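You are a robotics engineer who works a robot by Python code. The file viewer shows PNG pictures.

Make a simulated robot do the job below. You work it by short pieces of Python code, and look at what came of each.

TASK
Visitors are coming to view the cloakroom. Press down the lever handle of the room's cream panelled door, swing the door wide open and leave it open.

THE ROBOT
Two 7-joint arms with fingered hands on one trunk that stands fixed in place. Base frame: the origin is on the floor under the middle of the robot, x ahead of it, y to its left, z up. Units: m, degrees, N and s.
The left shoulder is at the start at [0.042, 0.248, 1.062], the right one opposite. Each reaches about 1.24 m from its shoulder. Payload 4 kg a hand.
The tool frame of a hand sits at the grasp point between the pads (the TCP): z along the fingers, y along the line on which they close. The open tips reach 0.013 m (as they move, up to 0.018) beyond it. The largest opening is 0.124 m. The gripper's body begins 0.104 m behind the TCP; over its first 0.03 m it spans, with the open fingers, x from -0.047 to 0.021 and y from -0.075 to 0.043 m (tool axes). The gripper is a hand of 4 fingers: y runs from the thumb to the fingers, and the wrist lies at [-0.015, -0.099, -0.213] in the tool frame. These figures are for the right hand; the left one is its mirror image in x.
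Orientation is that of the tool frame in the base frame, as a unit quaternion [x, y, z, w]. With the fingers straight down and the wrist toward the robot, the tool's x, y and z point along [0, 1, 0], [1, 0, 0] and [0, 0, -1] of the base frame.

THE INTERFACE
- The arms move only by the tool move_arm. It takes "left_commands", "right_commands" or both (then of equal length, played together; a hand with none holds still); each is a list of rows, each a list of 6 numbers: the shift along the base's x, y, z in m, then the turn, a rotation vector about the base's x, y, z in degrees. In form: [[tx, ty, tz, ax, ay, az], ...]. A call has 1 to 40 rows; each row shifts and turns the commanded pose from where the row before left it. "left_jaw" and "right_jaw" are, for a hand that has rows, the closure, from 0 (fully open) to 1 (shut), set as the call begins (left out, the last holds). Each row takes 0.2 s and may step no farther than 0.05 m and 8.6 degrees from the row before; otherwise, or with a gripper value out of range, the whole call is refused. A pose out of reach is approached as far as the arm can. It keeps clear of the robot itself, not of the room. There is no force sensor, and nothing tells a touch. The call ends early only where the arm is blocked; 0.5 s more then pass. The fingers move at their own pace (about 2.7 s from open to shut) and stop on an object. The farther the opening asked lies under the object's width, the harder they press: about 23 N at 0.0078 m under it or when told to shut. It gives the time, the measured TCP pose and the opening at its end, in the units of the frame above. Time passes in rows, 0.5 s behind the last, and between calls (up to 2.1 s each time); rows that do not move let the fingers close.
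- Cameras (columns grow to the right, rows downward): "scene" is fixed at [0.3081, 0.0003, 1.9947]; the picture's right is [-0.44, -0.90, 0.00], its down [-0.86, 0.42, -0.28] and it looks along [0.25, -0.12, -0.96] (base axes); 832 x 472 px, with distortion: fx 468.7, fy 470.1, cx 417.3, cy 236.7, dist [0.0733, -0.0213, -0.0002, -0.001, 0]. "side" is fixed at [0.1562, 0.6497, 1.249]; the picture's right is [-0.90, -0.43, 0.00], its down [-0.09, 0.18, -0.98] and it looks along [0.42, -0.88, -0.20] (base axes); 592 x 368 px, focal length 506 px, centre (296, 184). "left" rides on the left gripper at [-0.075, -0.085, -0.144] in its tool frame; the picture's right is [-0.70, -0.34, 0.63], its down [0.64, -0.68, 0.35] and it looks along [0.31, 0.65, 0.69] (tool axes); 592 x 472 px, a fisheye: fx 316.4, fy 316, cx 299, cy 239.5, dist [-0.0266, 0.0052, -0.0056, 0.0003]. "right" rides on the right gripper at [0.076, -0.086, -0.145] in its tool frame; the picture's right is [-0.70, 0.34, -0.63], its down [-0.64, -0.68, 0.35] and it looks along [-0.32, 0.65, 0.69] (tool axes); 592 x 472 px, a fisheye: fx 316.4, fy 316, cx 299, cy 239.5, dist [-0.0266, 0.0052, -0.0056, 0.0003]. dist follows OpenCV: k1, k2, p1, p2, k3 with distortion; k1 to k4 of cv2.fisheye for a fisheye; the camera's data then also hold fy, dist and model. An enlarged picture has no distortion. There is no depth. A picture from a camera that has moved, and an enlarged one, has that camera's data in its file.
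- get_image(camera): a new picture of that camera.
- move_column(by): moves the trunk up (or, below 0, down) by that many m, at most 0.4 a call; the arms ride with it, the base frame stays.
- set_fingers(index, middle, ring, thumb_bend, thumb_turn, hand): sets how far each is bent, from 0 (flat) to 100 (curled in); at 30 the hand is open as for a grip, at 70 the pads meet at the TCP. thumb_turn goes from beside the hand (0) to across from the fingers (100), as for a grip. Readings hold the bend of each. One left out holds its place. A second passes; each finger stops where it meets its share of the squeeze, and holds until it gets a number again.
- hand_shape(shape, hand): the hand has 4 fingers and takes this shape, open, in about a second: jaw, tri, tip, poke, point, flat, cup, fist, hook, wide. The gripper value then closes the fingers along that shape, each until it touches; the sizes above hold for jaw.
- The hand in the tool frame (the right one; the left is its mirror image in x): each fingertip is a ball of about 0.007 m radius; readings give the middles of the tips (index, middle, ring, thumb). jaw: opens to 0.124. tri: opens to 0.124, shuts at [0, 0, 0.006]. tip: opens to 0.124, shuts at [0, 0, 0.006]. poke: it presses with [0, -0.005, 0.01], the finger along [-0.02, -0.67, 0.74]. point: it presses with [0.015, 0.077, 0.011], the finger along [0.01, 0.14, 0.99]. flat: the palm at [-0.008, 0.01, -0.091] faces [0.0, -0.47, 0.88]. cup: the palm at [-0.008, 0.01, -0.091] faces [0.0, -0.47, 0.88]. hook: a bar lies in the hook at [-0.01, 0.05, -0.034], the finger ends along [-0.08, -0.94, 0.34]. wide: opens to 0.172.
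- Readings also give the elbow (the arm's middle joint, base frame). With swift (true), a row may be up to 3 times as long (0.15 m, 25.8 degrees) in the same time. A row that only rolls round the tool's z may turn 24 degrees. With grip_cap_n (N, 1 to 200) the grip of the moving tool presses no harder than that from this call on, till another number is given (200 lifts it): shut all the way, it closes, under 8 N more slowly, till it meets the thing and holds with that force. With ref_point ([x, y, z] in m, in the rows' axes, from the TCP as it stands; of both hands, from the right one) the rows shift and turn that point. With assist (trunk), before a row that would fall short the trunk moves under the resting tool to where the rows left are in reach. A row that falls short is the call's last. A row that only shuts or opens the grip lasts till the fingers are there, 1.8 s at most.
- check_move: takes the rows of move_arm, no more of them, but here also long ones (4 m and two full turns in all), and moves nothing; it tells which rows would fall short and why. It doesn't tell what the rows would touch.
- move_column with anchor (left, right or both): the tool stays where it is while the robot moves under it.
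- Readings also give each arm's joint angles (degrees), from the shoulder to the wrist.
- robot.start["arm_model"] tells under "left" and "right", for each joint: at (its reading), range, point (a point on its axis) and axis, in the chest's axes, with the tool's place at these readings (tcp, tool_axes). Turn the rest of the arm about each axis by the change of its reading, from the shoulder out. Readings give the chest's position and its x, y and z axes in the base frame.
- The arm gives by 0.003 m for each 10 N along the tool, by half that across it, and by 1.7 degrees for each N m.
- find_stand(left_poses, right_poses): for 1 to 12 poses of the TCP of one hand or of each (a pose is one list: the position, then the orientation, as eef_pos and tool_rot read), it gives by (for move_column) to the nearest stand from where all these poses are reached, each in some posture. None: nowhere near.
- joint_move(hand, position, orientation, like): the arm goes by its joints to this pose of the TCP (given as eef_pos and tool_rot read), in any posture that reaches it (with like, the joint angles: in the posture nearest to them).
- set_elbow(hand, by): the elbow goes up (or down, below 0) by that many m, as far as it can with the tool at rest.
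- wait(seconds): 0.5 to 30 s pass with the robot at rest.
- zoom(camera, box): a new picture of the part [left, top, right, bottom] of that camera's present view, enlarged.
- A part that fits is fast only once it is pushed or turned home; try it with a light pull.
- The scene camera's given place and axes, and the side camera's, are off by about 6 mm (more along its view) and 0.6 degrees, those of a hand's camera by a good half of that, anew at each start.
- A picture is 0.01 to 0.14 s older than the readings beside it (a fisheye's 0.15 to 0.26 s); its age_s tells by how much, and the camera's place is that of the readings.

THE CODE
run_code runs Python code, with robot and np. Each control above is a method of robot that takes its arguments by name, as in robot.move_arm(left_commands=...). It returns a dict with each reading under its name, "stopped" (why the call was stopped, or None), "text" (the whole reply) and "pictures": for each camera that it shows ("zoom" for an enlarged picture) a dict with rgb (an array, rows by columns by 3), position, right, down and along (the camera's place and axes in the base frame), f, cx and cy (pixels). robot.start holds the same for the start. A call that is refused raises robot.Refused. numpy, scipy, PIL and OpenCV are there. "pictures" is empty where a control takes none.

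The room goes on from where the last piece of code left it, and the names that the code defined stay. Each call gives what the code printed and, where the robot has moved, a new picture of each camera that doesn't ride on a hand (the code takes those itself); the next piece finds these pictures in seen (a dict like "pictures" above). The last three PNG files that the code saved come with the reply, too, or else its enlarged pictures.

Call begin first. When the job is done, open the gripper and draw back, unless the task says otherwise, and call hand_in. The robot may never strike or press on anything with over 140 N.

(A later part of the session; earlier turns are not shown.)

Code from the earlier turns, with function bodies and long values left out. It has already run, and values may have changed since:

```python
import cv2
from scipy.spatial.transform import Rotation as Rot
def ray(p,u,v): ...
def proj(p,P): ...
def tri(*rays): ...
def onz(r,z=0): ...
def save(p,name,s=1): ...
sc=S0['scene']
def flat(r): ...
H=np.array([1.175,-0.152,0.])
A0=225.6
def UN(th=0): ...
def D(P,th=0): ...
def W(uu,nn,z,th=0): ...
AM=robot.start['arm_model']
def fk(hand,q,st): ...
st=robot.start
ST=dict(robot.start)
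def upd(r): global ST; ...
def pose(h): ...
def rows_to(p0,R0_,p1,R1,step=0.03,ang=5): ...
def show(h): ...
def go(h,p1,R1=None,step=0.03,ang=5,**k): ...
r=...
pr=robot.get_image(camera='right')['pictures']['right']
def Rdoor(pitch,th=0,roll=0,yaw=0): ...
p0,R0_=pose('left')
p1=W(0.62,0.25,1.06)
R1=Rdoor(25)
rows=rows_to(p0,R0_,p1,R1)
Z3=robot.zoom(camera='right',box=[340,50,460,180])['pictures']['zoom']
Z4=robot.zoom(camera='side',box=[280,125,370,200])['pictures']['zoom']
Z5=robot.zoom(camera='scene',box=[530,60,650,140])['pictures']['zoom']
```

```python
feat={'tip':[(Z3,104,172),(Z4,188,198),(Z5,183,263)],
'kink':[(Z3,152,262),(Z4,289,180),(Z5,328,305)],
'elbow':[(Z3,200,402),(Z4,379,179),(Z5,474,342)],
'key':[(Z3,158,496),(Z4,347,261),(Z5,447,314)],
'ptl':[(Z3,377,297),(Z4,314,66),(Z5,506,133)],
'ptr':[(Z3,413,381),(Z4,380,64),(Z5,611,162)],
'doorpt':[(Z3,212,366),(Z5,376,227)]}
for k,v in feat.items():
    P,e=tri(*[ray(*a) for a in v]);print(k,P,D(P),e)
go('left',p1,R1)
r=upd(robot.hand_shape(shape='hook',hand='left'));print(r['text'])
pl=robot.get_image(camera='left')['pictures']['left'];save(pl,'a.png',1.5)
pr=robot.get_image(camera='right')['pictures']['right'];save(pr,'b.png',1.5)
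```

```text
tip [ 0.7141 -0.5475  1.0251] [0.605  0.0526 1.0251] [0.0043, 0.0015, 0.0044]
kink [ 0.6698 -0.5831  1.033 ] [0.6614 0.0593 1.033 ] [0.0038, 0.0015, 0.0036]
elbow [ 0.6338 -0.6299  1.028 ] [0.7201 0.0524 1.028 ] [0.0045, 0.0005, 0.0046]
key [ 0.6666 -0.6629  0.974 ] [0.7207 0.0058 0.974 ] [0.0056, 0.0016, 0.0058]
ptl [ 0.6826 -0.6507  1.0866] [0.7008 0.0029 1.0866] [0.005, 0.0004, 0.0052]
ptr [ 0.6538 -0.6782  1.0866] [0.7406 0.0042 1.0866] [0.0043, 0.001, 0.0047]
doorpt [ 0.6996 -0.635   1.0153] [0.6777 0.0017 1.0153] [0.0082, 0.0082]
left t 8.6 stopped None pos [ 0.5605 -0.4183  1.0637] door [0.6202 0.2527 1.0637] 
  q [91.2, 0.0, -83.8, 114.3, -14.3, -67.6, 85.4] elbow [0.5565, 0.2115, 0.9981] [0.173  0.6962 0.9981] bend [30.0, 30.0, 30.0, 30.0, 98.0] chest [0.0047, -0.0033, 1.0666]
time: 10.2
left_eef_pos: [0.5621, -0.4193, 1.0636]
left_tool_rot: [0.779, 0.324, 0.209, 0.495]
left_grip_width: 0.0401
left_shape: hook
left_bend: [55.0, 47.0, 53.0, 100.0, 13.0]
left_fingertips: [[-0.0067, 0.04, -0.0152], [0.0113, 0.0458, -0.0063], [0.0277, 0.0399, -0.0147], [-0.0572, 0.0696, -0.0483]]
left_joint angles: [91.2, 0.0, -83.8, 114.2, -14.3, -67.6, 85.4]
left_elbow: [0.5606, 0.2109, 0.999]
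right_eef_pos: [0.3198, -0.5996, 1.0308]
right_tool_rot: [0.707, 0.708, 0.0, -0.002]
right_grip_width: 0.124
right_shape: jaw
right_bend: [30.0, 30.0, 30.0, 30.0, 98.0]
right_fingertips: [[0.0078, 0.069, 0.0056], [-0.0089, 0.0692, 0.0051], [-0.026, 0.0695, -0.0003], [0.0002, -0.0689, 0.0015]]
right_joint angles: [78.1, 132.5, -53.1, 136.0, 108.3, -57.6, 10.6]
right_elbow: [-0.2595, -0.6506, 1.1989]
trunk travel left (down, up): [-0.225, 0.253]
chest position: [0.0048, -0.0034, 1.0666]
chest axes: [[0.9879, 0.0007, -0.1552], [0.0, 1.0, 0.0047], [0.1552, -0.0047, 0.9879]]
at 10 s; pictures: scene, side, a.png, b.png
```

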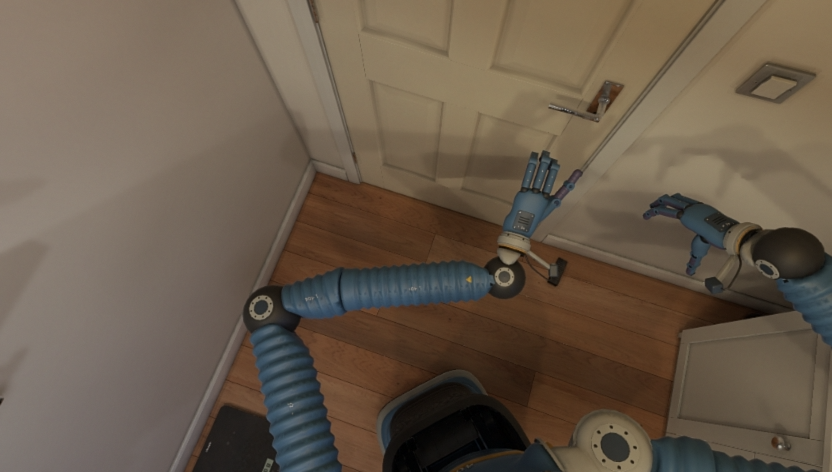

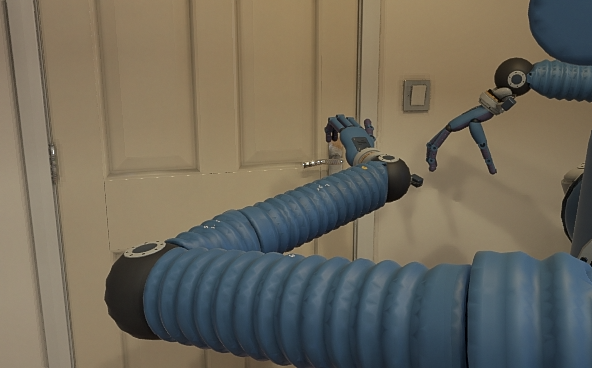

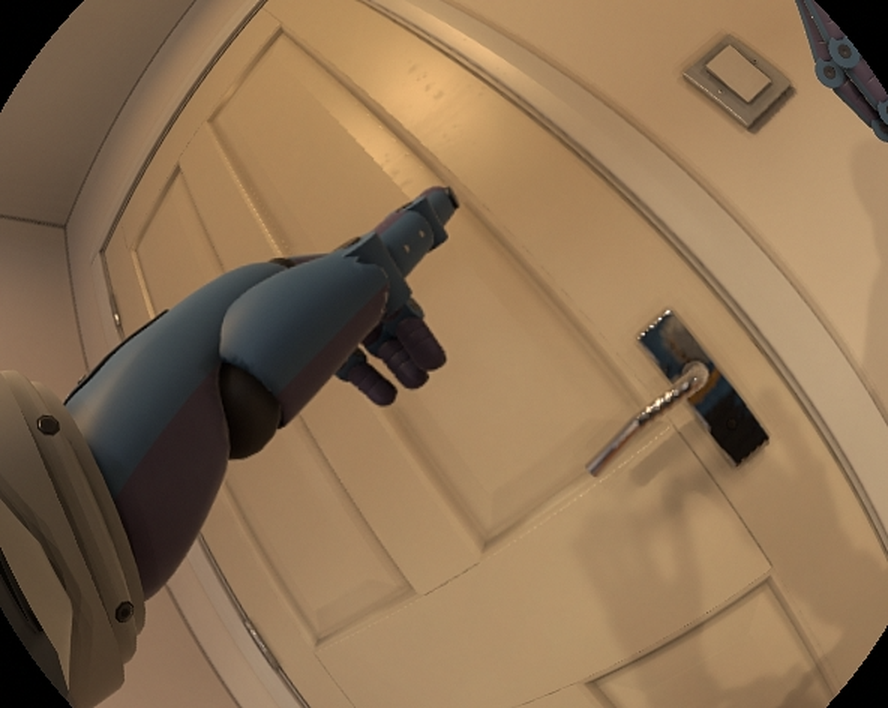

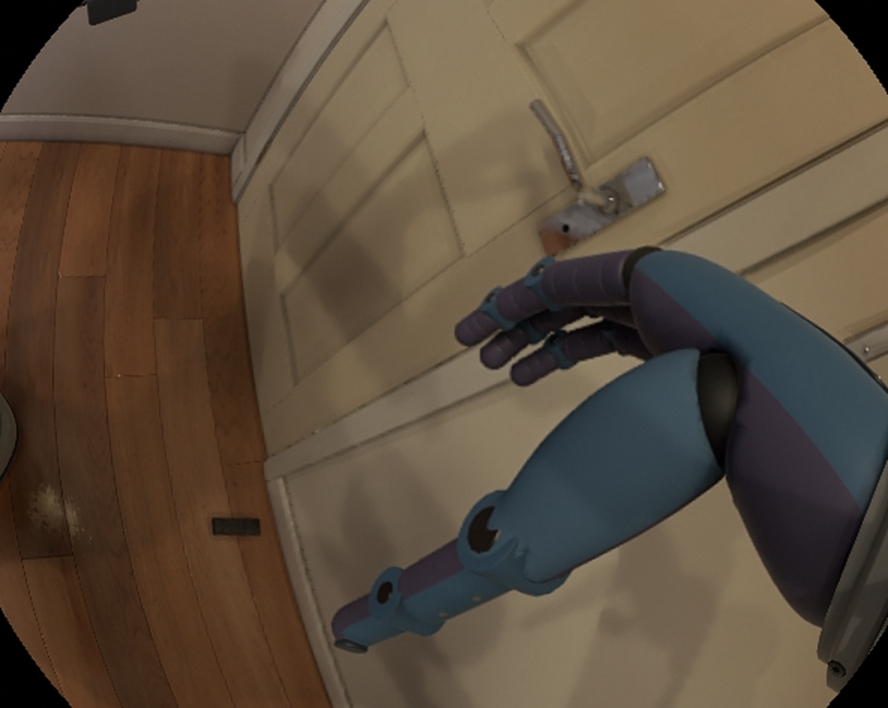

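```python
r=upd(robot.wait(seconds=1));print(r['left_bend'],r['left_fingertips'],r['left_grip_width']);show('left')
Z6=robot.zoom(camera='left',box=[370,190,530,330])['pictures']['zoom']
Z7=robot.zoom(camera='scene',box=[480,120,620,300])['pictures']['zoom']
Z8=robot.zoom(camera='side',box=[290,95,430,205])['pictures']['zoom']
```

```text
[57.0, 52.0, 56.0, 100.0, 13.0] [[-0.0076, 0.0383, -0.017], [0.0107, 0.0415, -0.0097], [0.0272, 0.0357, -0.0146], [-0.0572, 0.0696, -0.0483]] 0.0401
left t 11.2 stopped None pos [ 0.5621 -0.4193  1.0637] door [0.6198 0.2509 1.0637] 
  q [91.2, 0.0, -83.8, 114.2, -14.3, -67.6, 85.4] elbow [0.5606, 0.2109, 0.999] [0.1706 0.6929 0.999 ] bend [57.0, 52.0, 56.0, 100.0, 13.0] chest [0.0048, -0.0034, 1.0666]
at 11 s; pictures: scene, side, 028_zoom.png, 029_zoom.png, 030_zoom.png
```

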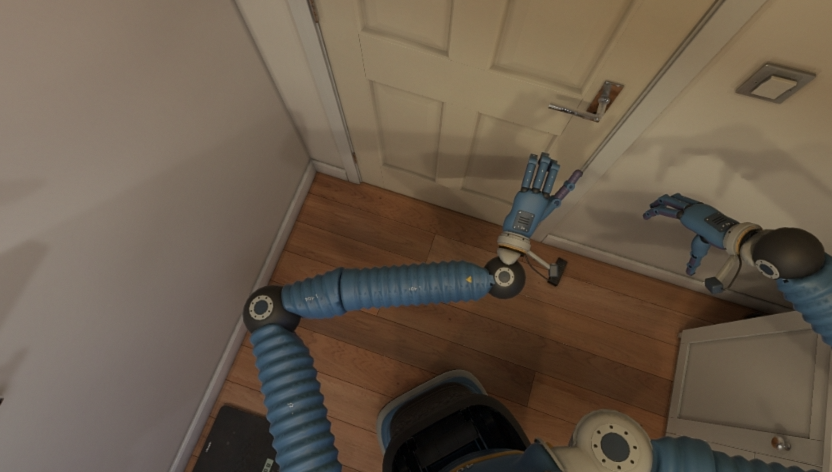

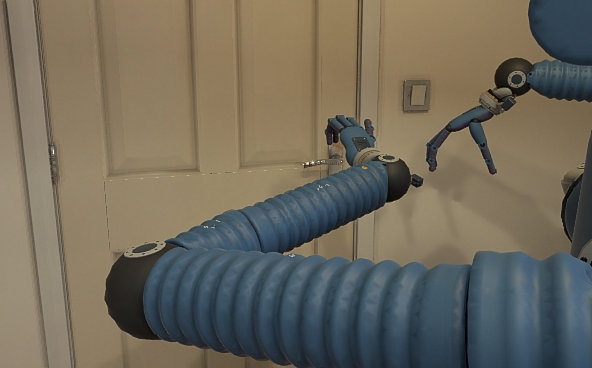

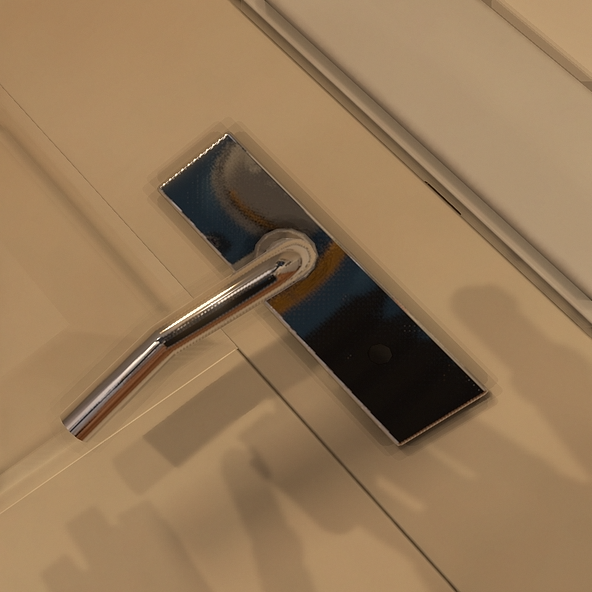

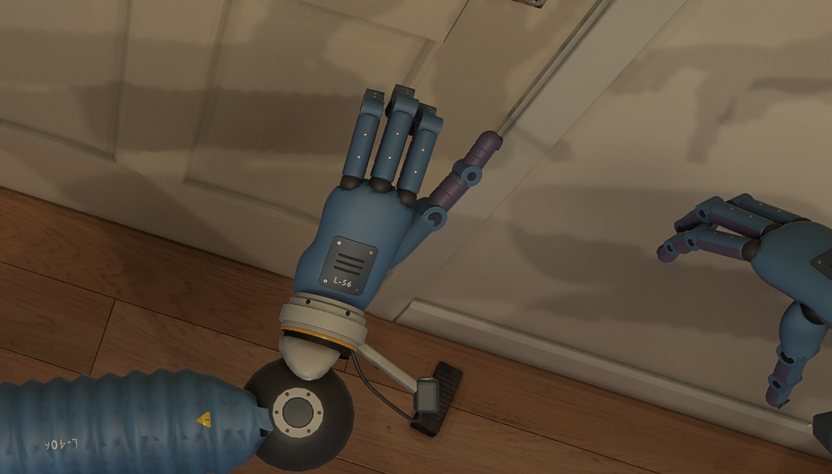

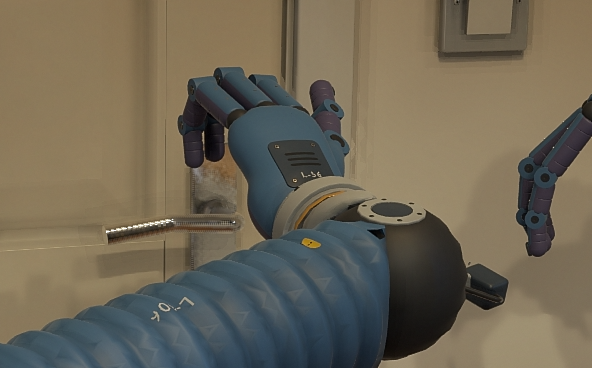

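```python
add={'tip':(Z6,73,429),'kink':(Z6,162,342),'elbow':(Z6,297,257),'key':(Z6,380,354),'ptl':(Z6,162,186),'ptr':(Z6,228,135),'doorpt':(Z6,237,349)}
for k,v in feat.items():
    P,e=tri(*[ray(*a) for a in v+[add[k]]]);P2,e2=tri(ray(*v[0]),ray(*add[k]));print(k,D(P),e,'| hands only',D(P2),e2)
go('left',W(0.655,0.14,1.03),Rdoor(25),step=0.02)
go('left',W(0.655,0.05,1.027),Rdoor(25),step=0.015)
def tips(h='left',th=0):
    p,R=pose(h);return np.array([D(p+R.apply(t),th) for t in ST[h+'_fingertips']])
print(tips())
pl=robot.get_image(camera='left')['pictures']['left'];save(pl,'a.png',1.5)
Zr=robot.zoom(camera='right',box=[310,10,480,180])['pictures']['zoom'];save(Zr,'b.png')
Zs=robot.zoom(camera='scene',box=[520,50,660,160])['pictures']['zoom'];save(Zs,'c.png')
```

```text
tip [0.6051 0.0515 1.0232] [0.005, 0.002, 0.0042, 0.0034] | hands only [0.6017 0.0418 1.0218] [0.0031, 0.0031]
kink [0.6606 0.0583 1.031 ] [0.005, 0.0025, 0.0026, 0.0042] | hands only [0.6561 0.0458 1.0289] [0.0024, 0.0024]
elbow [0.7195 0.0511 1.0261] [0.0052, 0.0022, 0.004, 0.0035] | hands only [0.7176 0.0384 1.0239] [0.0018, 0.0018]
key [0.7199 0.005  0.9726] [0.0065, 0.0026, 0.0048, 0.0034] | hands only [ 0.7175 -0.0121  0.9686] [0.0017, 0.0017]
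ptl [0.7007 0.0009 1.0843] [0.0057, 0.0025, 0.0048, 0.0041] | hands only [ 0.699  -0.0124  1.0839] [0.0029, 0.0029]
ptr [0.7395 0.0018 1.084 ] [0.0057, 0.0036, 0.0035, 0.0057] | hands only [ 0.7366 -0.0162  1.083 ] [0.0023, 0.0023]
doorpt [ 0.6762 -0.0034  1.0082] [0.0111, 0.0067, 0.0054] | hands only [ 0.6719 -0.0259  1.0057] [0.0057, 0.0057]
left t 13.1 stopped None pos [ 0.6144 -0.522   1.029 ] door [0.6566 0.1417 1.029 ] 
  q [92.6, -8.9, -88.1, 96.8, -18.1, -60.9, 93.3] elbow [0.5504, 0.1321, 1.007] [0.234 0.645 1.007] bend [57.0, 52.0, 56.0, 100.0, 13.0] chest [0.0051, -0.006, 1.0649]
left t 15.0 stopped None pos [ 0.6803 -0.5849  1.0275] door [0.6554 0.0506 1.0275] 
  q [93.4, -15.2, -87.8, 80.9, -19.3, -52.2, 96.6] elbow [0.5317, 0.0779, 1.0155] [0.2858 0.6205 1.0155] bend [57.0, 52.0, 56.0, 100.0, 13.0] chest [0.0063, -0.007, 1.0652]
[[0.6628 0.0497 1.0694]
 [0.6445 0.0419 1.0692]
 [0.628  0.0489 1.0659]
 [0.7123 0.0644 1.1113]]
at 15 s; pictures: scene, side, a.png, b.png, c.png
```

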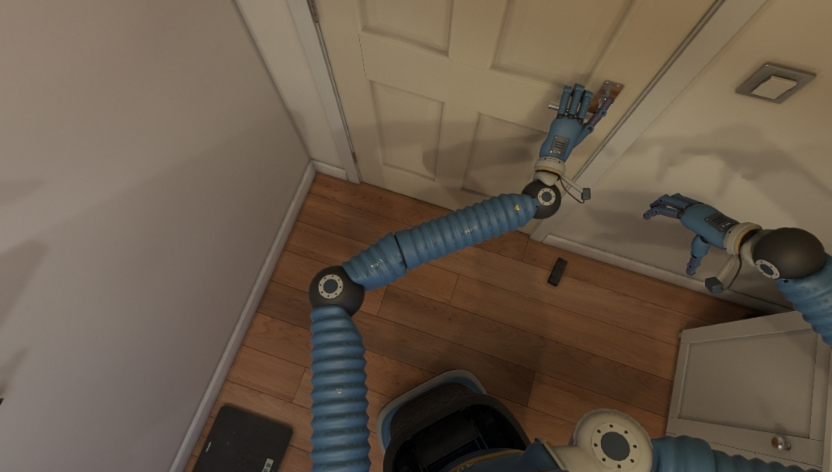

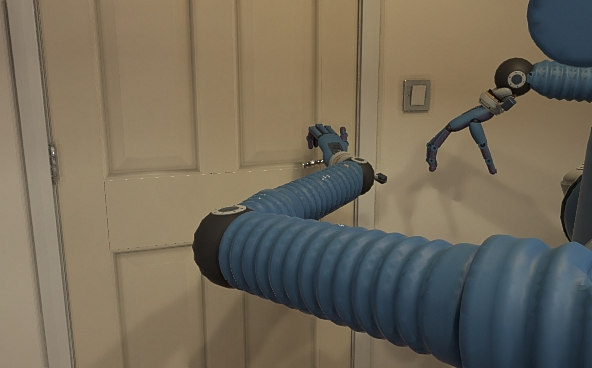

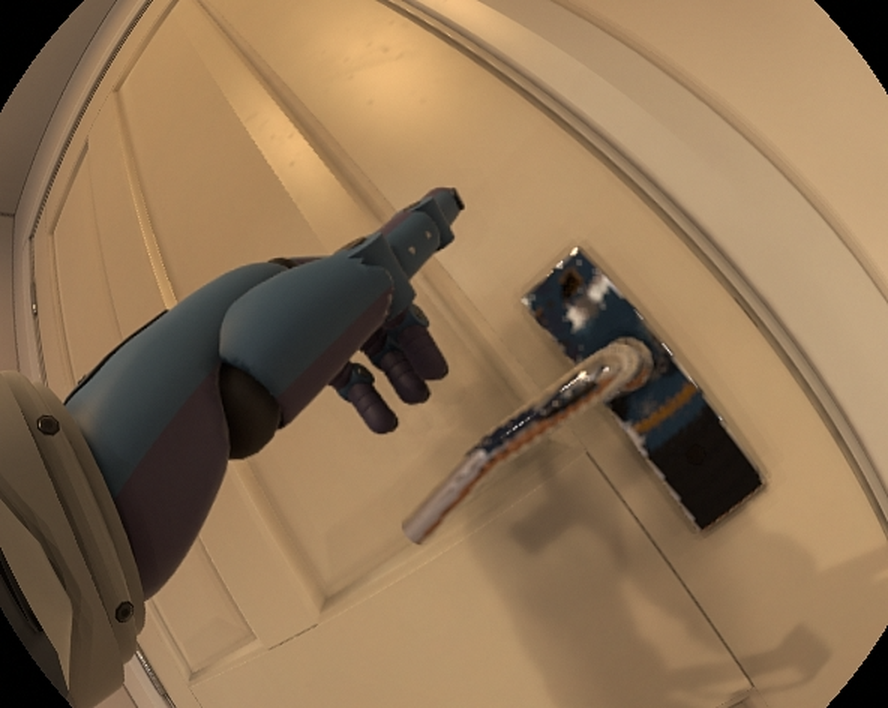

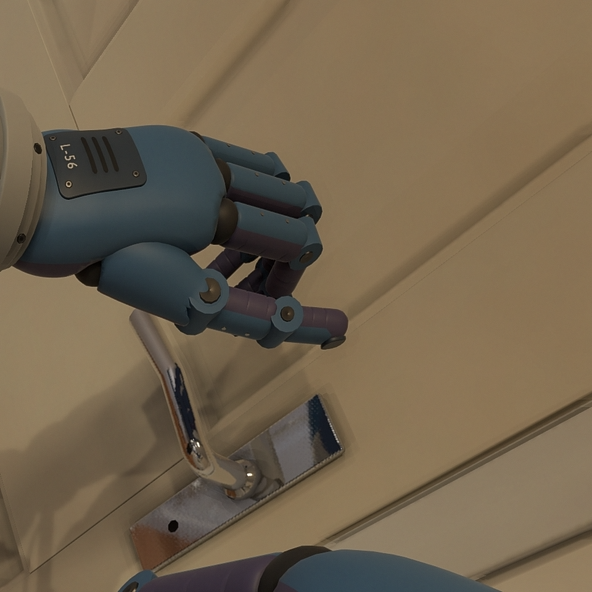

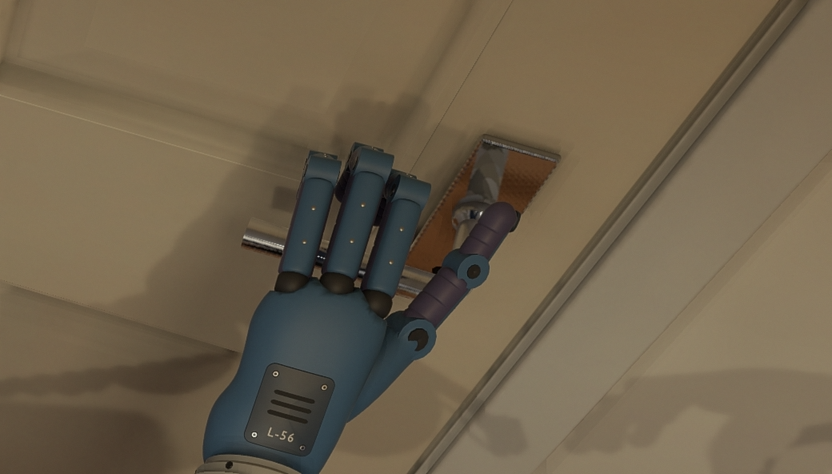

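```python
p,R=pose('left');T=np.array([p+R.apply(t) for t in ST['left_fingertips']])
print('left',proj(pl,T)*1.5);print('right',proj(Zr,T));print('scene',proj(Zs,T))
Z9=robot.zoom(camera='left',box=[210,110,530,400])['pictures']['zoom']
print(proj(Z9,T))
add2={'tip':(pl,413/1.5,533/1.5),'kink':(pl,478/1.5,458/1.5),'key':(pl,696/1.5,455/1.5),'ptl':(pl,524/1.5,300/1.5),'ptr':(pl,577/1.5,247/1.5),'doorpt':(pl,586/1.5,452/1.5)}
for k in add2:
    P,e=tri(ray(*add[k]),ray(*add2[k]));P2,e2=tri(ray(*add[k]),ray(*add2[k]),ray(*feat[k][-1]));print(k,D(P),e,D(P2),e2)
Z10=robot.zoom(camera='side',box=[285,110,375,195])['pictures']['zoom'];print(proj(Z10,T))
```

```text
left [[430.5184 359.8607]
 [410.2907 388.0307]
 [380.8332 417.9892]
 [440.6612 192.5008]]
right [[223.1226 336.6162]
 [218.8154 316.8005]
 [198.8696 294.5462]
 [313.8773 343.2532]]
scene [[388.104  209.3723]
 [356.4496 187.3491]
 [320.4174 193.5171]
 [508.7177 214.2491]]
[[121.777  259.255 ]
 [103.3057 284.9416]
 [ 75.9056 312.7572]
 [130.6522 100.0677]]
tip [0.6028 0.0407 1.0186] [0.0005, 0.0005] [0.6048 0.0485 1.018 ] [0.0016, 0.0028, 0.0033]
kink [0.6581 0.0566 1.0267] [0.0007, 0.0007] [0.6588 0.0579 1.0267] [0.0007, 0.0009, 0.0007]
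key [ 0.7181 -0.0076  0.9677] [0.0002, 0.0002] [0.7176 0.0071 0.9702] [0.0005, 0.0013, 0.0011]
ptl [ 0.6996 -0.0107  1.0807] [0.0008, 0.0008] [0.6996 0.     1.0784] [0.002, 0.0016, 0.0014]
ptr [ 0.7368 -0.0049  1.0801] [0.0002, 0.0002] [0.737  0.0011 1.079 ] [0.0011, 0.0007, 0.0011]
doorpt [ 0.675  -0.0147  1.0016] [0.0001, 0.0001] [ 0.6759 -0.0012  1.0021] [0.001, 0.0021, 0.002]
[[262.9526 161.5835]
 [230.6117 161.7944]
 [209.9733 169.7247]
 [347.2924  93.2995]]
at 15 s; pictures: 038_zoom.png, 039_zoom.png
```

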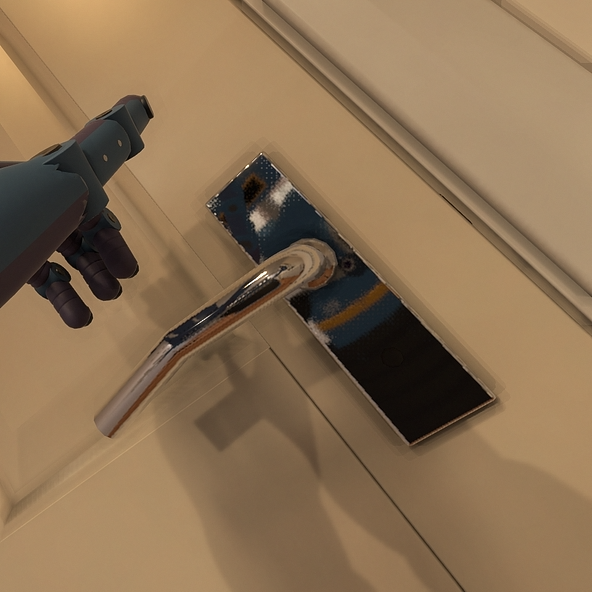

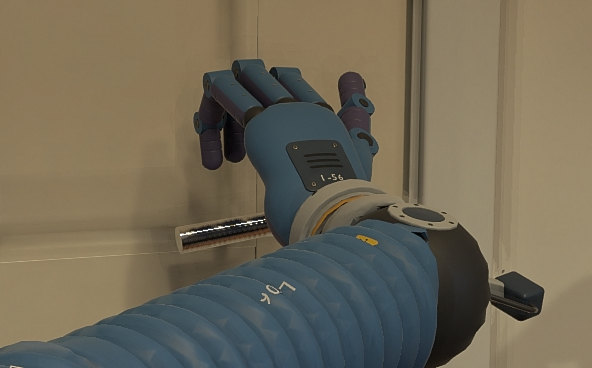

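```python
go('left',W(0.657,0.029,1.022),Rdoor(25),step=0.01)
go('left',W(0.657,0.029,0.975),Rdoor(25),step=0.008)
print(tips(),ST['left_fingertips'])
def look():
    global Zl,Zr,Zs
    Zl=robot.zoom(camera='left',box=[210,110,530,400])['pictures']['zoom'];save(Zl,'a.png',1.3)
    Zr=robot.zoom(camera='right',box=[290,30,480,200])['pictures']['zoom'];save(Zr,'b.png',1.3)
    Zs=robot.zoom(camera='scene',box=[510,60,660,190])['pictures']['zoom'];save(Zs,'c.png')
look()
```

```text
left t 16.0 stopped None pos [ 0.6968 -0.6014  1.0218] door [0.6557 0.0272 1.0218] 
  q [92.9, -16.9, -87.8, 76.5, -20.7, -49.1, 97.2] elbow [0.5251, 0.0634, 1.0103] [0.3008 0.615  1.0103] bend [57.0, 52.0, 56.0, 100.0, 13.0] chest [0.0062, -0.007, 1.0653]
left t 17.7 stopped None pos [ 0.6942 -0.6017  0.9762] door [0.6577 0.0289 0.9762] 
  q [89.1, -17.0, -89.6, 75.8, -25.6, -49.2, 100.2] elbow [0.5185, 0.0622, 0.9799] [0.3063 0.6189 0.9799] bend [57.0, 52.0, 56.0, 100.0, 13.0] chest [0.0055, -0.0068, 1.0658]
[[0.6652 0.0281 1.0181]
 [0.6469 0.0202 1.0179]
 [0.6304 0.027  1.0147]
 [0.7147 0.0433 1.0598]] [[-0.0076, 0.0383, -0.017], [0.0107, 0.0415, -0.0097], [0.0272, 0.0357, -0.0146], [-0.0572, 0.0696, -0.0483]]
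at 18 s; pictures: scene, side, a.png, b.png, c.png
```

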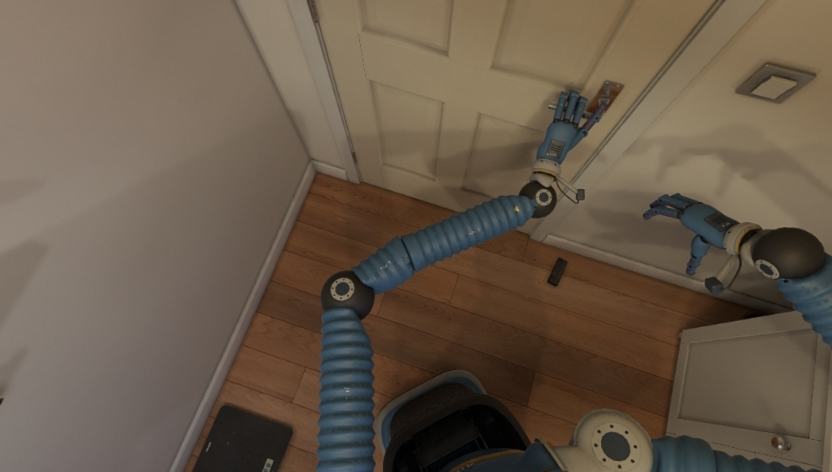

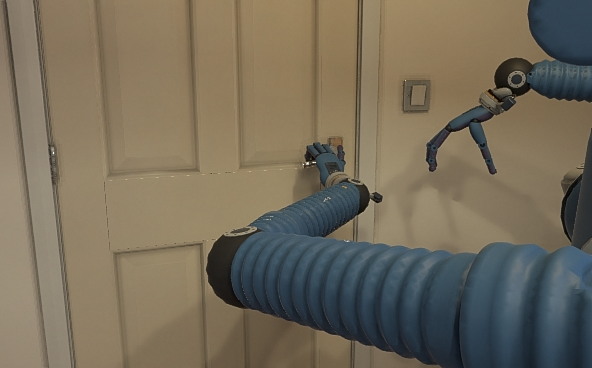

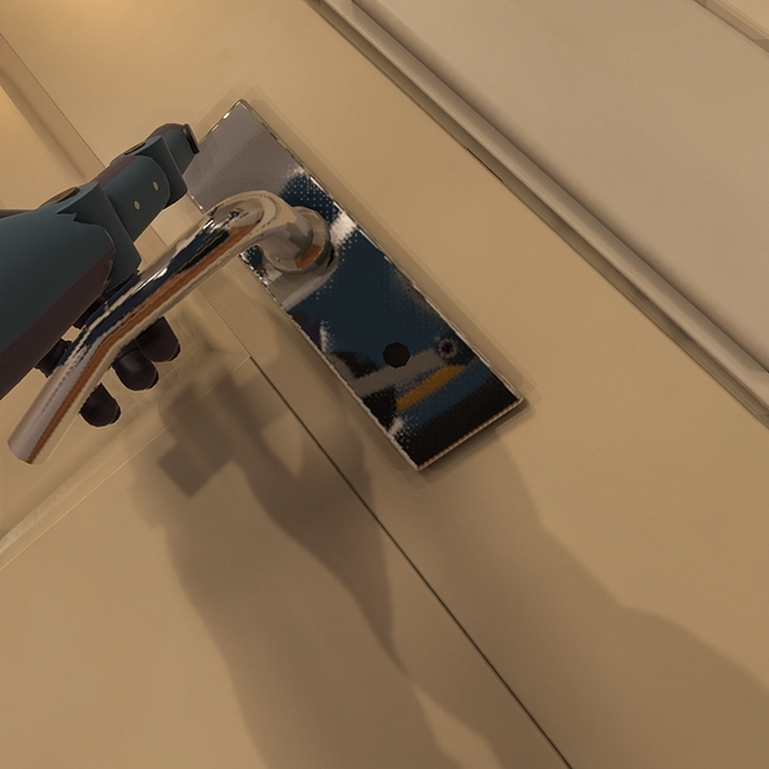

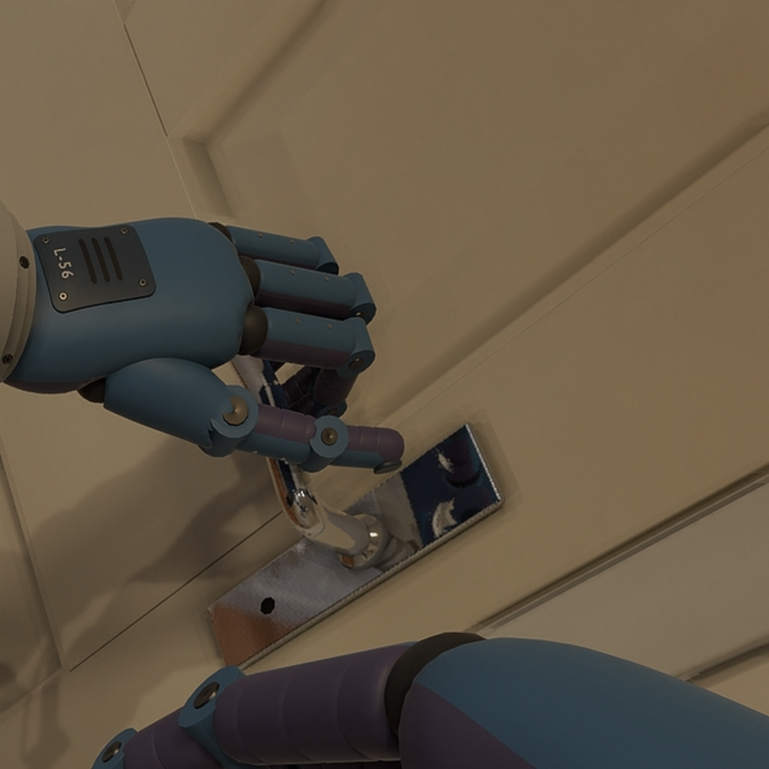

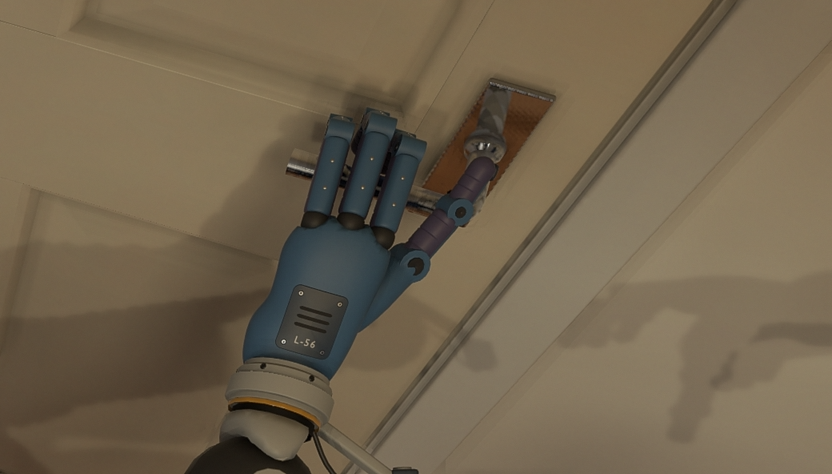

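```python
SP=np.array([0.718,1.023])
def hp(th,psi,uu,nn,z,pitch=25,yaw=0,roll=None):
    u,n=UN(th)
    P=W(uu,nn,z,th);C=W(SP[0],0,SP[1],th)
    Rr=Rot.from_rotvec(n*np.radians(psi))
    return C+Rr.apply(P-C),Rr*Rdoor(pitch,th,yaw=yaw)
CUR=dict(th=0,psi=0,uu=0.657,nn=0.029,z=0.975,pitch=25,yaw=0)
def path(n,**tgt):
    a=dict(CUR);b=dict(CUR);b.update(tgt);rows=[];pp,RR=hp(**a)
    for i in range(1,n+1):
        c={k:a[k]+(b[k]-a[k])*i/n for k in a};p_,R_=hp(**c)
        rows.append(list(map(float,np.r_[p_-pp,(R_*RR.inv()).as_rotvec(degrees=True)])));pp,RR=p_,R_
    return rows,b
def do(n,**tgt):
    global CUR
    rows,b=path(n,**tgt)
    r=upd(robot.move_arm(left_commands=rows));CUR=b
    pe,Re=hp(**b);p,R=pose('left');u,nv=UN(b['th'])
    e=p-pe
    print('CUR',b,'\n  err u,n,z',np.array([e@u,e@nv,e[2]]),'rot err',(R*Re.inv()).as_rotvec(degrees=True));show('left');print('  tips',ST['left_fingertips'])
    if r['stopped']:print(r['text'])
    return r
def onplane(r,nn,th=0):
    o,d=r;u,n=UN(th);t=(nn-(o-H)@n)/(d@n);return D(o+t*d,th)
print(onplane(ray(Zl,20/1.3,453/1.3),0.046))
print(robot.check_move(left_commands=path(12,psi=45,z=0.963)[0])['text'])
do(3,z=0.964,nn=0.032)
do(8,psi=20)
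look()
```

```text
[0.6077 0.046  1.0145]
every row is in reach
left fingertips at the last pose, as now bent (base frame): [[0.669, -0.627, 0.972], [0.684, -0.624, 0.96], [0.685, -0.611, 0.945], [0.654, -0.62, 1.036]]
CUR {'th': 0, 'psi': 0, 'uu': 0.657, 'nn': 0.032, 'z': 0.964, 'pitch': 25, 'yaw': 0} 
  err u,n,z [0.     0.0016 0.0009] rot err [-0.2273  0.043  -0.0751]
left t 18.6 stopped None pos [ 0.6913 -0.5979  0.9649] door [0.657  0.0336 0.9649] 
  q [88.5, -16.6, -90.4, 76.4, -26.5, -49.7, 101.0] elbow [0.522, 0.0632, 0.9723] [0.3031 0.6171 0.9723] bend [57.0, 52.0, 56.0, 100.0, 13.0] chest [0.0055, -0.0068, 1.0657]
  tips [[-0.0076, 0.0383, -0.017], [0.0107, 0.0415, -0.0097], [0.0272, 0.0357, -0.0146], [-0.0572, 0.0696, -0.0483]]
CUR {'th': 0, 'psi': 20, 'uu': 0.657, 'nn': 0.032, 'z': 0.964, 'pitch': 25, 'yaw': 0} 
  err u,n,z [0.0001 0.0007 0.0016] rot err [-0.0211  0.2077 -0.1345]
left t 20.7 stopped None pos [ 0.6752 -0.6156  0.9483] door [0.6809 0.0327 0.9483] 
  q [80.4, -19.1, -84.9, 74.8, -29.9, -51.3, 112.5] elbow [0.4963, 0.0444, 0.909] [0.3345 0.6223 0.909 ] bend [57.0, 52.0, 56.0, 100.0, 13.0] chest [0.0047, -0.0071, 1.0652]
  tips [[-0.0076, 0.0383, -0.017], [0.0107, 0.0415, -0.0097], [0.028, 0.0345, -0.0154], [-0.0572, 0.0696, -0.0483]]
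at 21 s; pictures: scene, side, a.png, b.png, c.png
```

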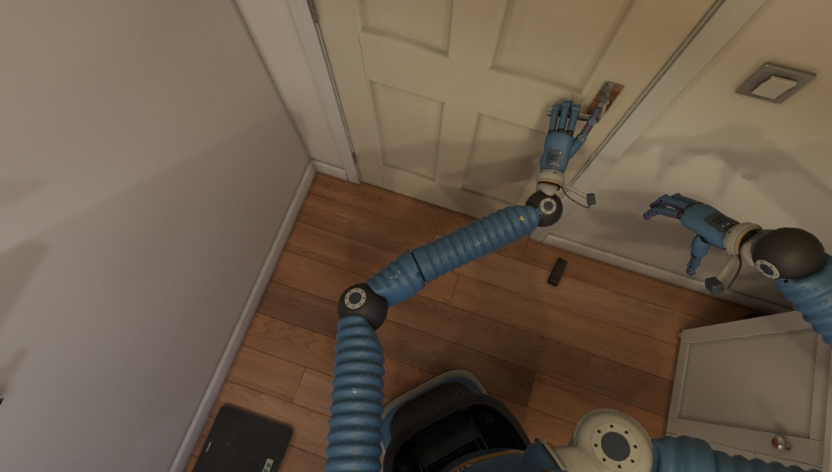

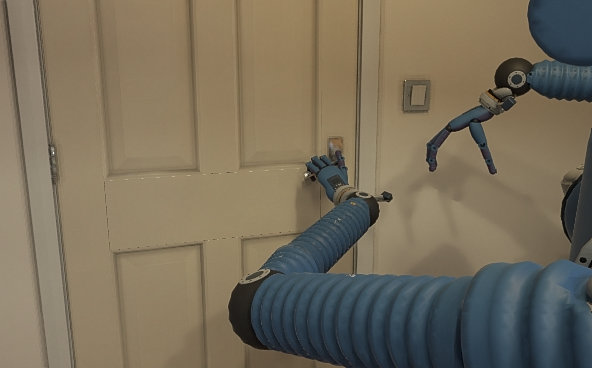

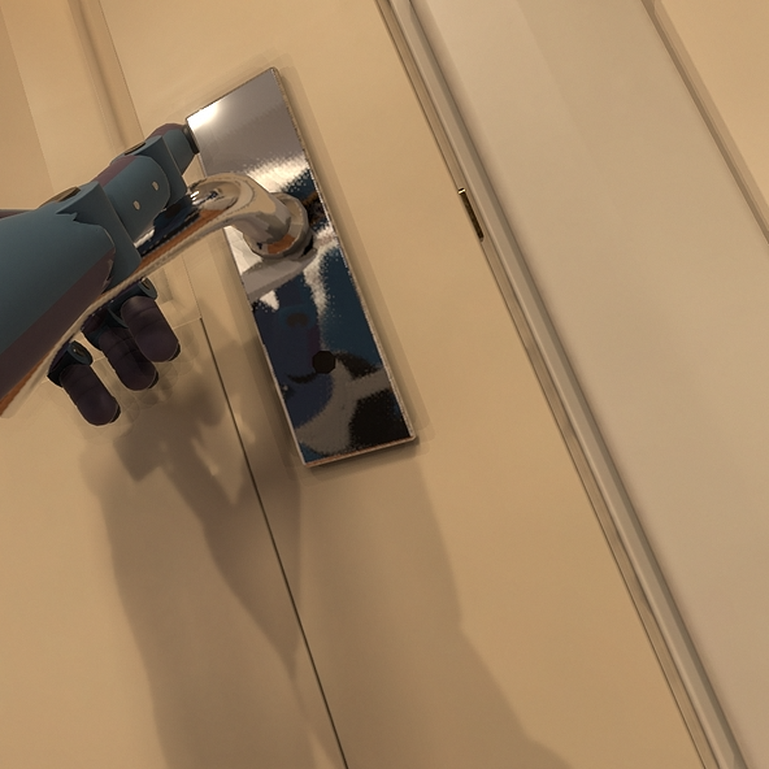

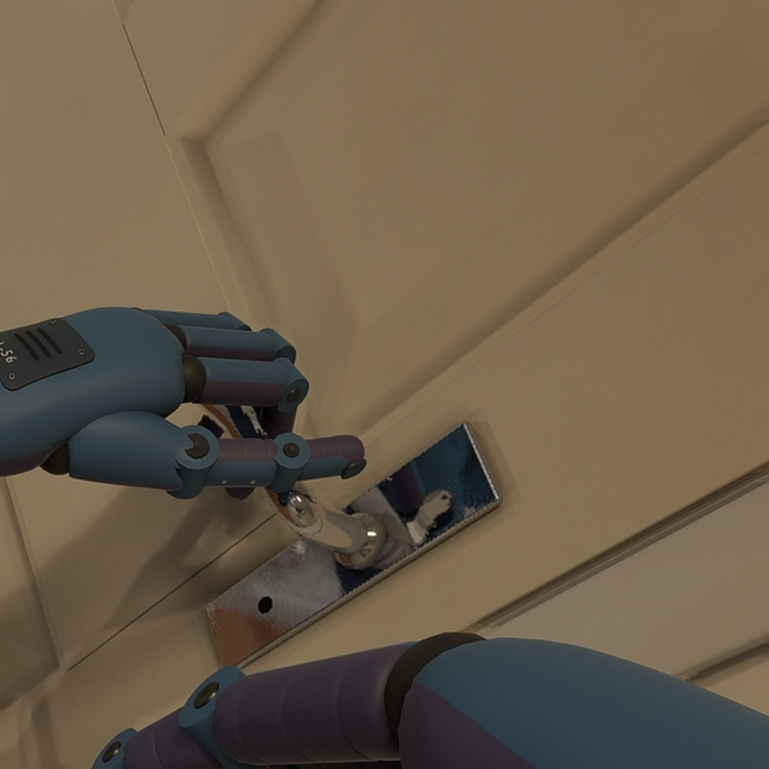

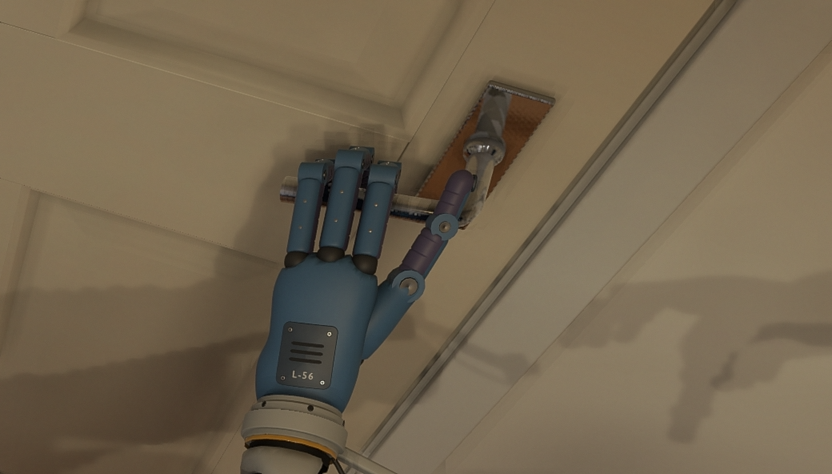

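```python
def look2(th=0):
    global Zl,Zs,Zd
    pl=robot.get_image(camera='left')['pictures']['left']
    c=proj(pl,W(0.78,0,1.02,th))[0]
    Zl=robot.zoom(camera='left',box=[int(c[0]-50),int(c[1]-50),int(c[0]+50),int(c[1]+50)])['pictures']['zoom']
    Zd=robot.zoom(camera='side',box=[280,125,370,215])['pictures']['zoom']
    Zs=robot.zoom(camera='scene',box=[510,60,660,190])['pictures']['zoom']
    return Zl,Zd,Zs
a=look2()
do(6,psi=34)
b=look2()
def cat(*ims,h=420):
    return np.concatenate([cv2.resize(i['rgb'] if isinstance(i,dict) else i,(int((i['rgb'] if isinstance(i,dict) else i).shape[1]*h/(i['rgb'] if isinstance(i,dict) else i).shape[0]),h)) for i in ims],1)
save(cat(a[0],b[0],h=592),'a.png');save(cat(a[1],b[1],h=368),'b.png');save(b[2],'c.png')
for ps in (0,10,15,20,25,30,35,40,45):
    u,n=UN();C=W(SP[0],0,SP[1]);P=C+Rot.from_rotvec(n*np.radians(ps)).apply(W(0.604,0.047,1.019)-C)
    print(ps,proj(Zd,P+[0,0,0.005])[0],proj(Zs,P)[0])
```

```text
CUR {'th': 0, 'psi': 34, 'uu': 0.657, 'nn': 0.032, 'z': 0.964, 'pitch': 25, 'yaw': 0} 
  err u,n,z [0.     0.0001 0.0002] rot err [-0.2204 -0.1728 -0.3934]
left t 22.4 stopped None pos [ 0.662  -0.63    0.9402] door [0.7004 0.0321 0.9402] 
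  q [79.8, -20.6, -86.3, 73.5, -29.7, -54.6, 126.6] elbow [0.4877, 0.0324, 0.9093] [0.3491 0.6201 0.9093] bend [57.0, 52.0, 56.0, 100.0, 13.0] chest [0.0039, -0.0066, 1.066]
  tips [[-0.0076, 0.0383, -0.017], [0.0107, 0.0415, -0.0097], [0.0273, 0.036, -0.0165], [-0.0572, 0.0696, -0.0483]]
0 [199.3454 164.2403] [294.5691 157.1758]
10 [202.7649 193.8764] [290.0018 174.8986]
15 [206.2993 208.1384] [289.7676 183.8881]
20 [211.0054 221.8774] [290.8615 192.8788]
25 [216.8375 234.9861] [293.2465 201.8111]
30 [223.741  247.3641] [296.8794 210.6286]
35 [231.653  258.9186] [301.7122 219.278 ]
40 [240.5035 269.5648] [307.6924 227.7088]
45 [250.2155 279.2269] [314.7641 235.874 ]
at 22 s; pictures: scene, side, a.png, b.png, c.png
```

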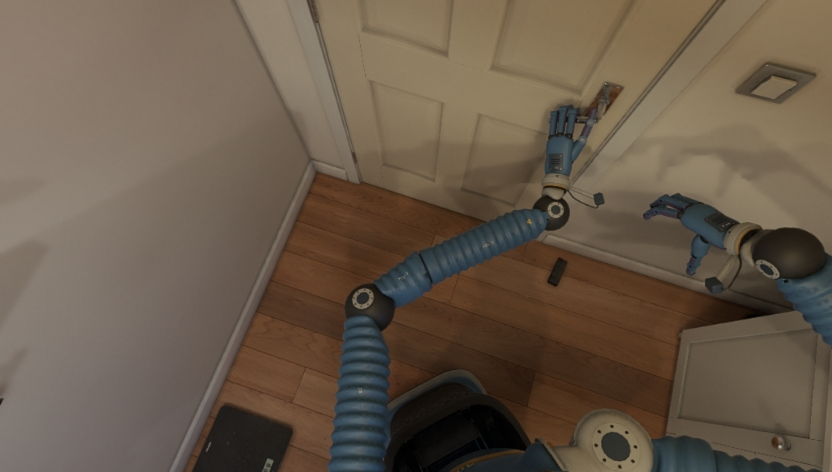

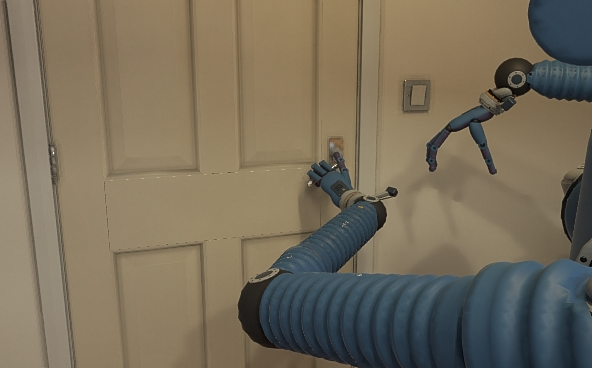

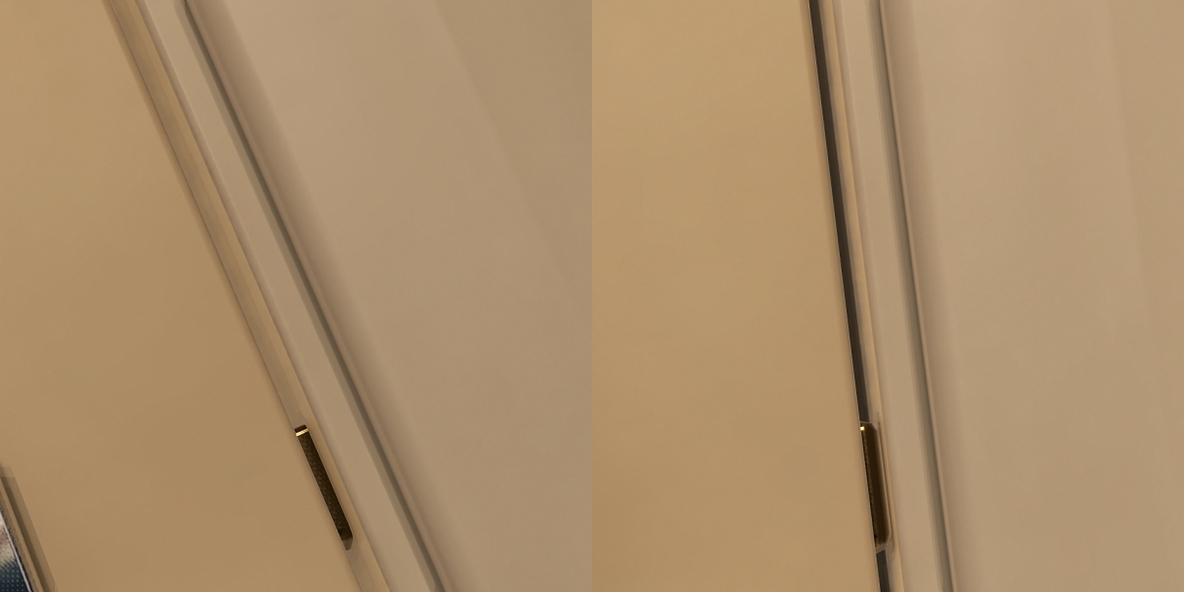

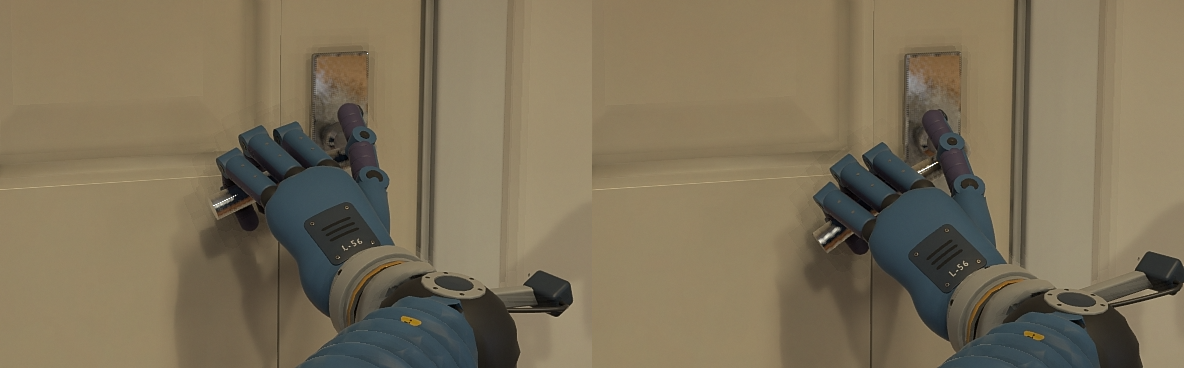

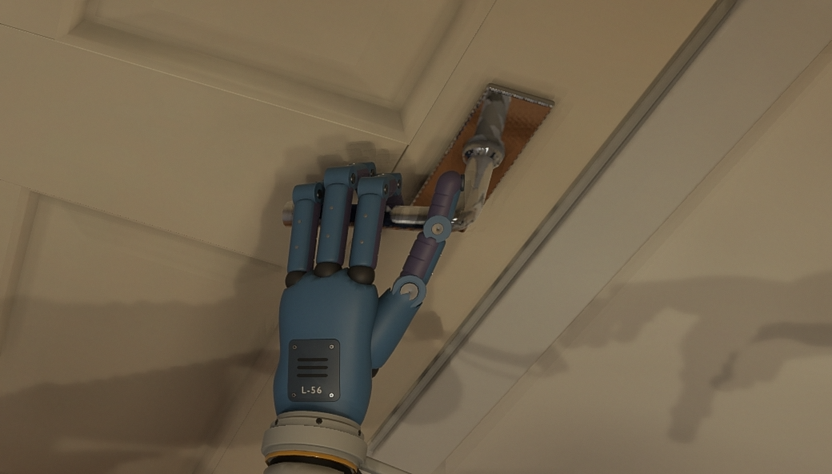

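```python
do(4,psi=41)
c=look2()
save(cat(b[0],c[0],h=592),'a.png');save(cat(b[1],c[1],h=368),'b.png');save(c[2],'c.png')
```

```text
CUR {'th': 0, 'psi': 41, 'uu': 0.657, 'nn': 0.032, 'z': 0.964, 'pitch': 25, 'yaw': 0} 
  err u,n,z [-0.001   0.0015  0.0005] rot err [-0.4456 -0.0303 -0.4012]
left t 23.6 stopped None pos [ 0.6546 -0.6356  0.939 ] door [0.7096 0.0335 0.939 ] 
  q [80.1, -21.4, -87.3, 73.1, -28.4, -56.5, 133.7] elbow [0.4899, 0.0237, 0.913] [0.3538 0.6124 0.913 ] bend [57.0, 52.0, 56.0, 100.0, 14.0] chest [0.0038, -0.0062, 1.0661]
  tips [[-0.0076, 0.0383, -0.017], [0.0107, 0.0415, -0.0097], [0.0263, 0.0355, -0.0162], [-0.0578, 0.068, -0.0469]]
at 24 s; pictures: scene, side, a.png, b.png, c.png
```

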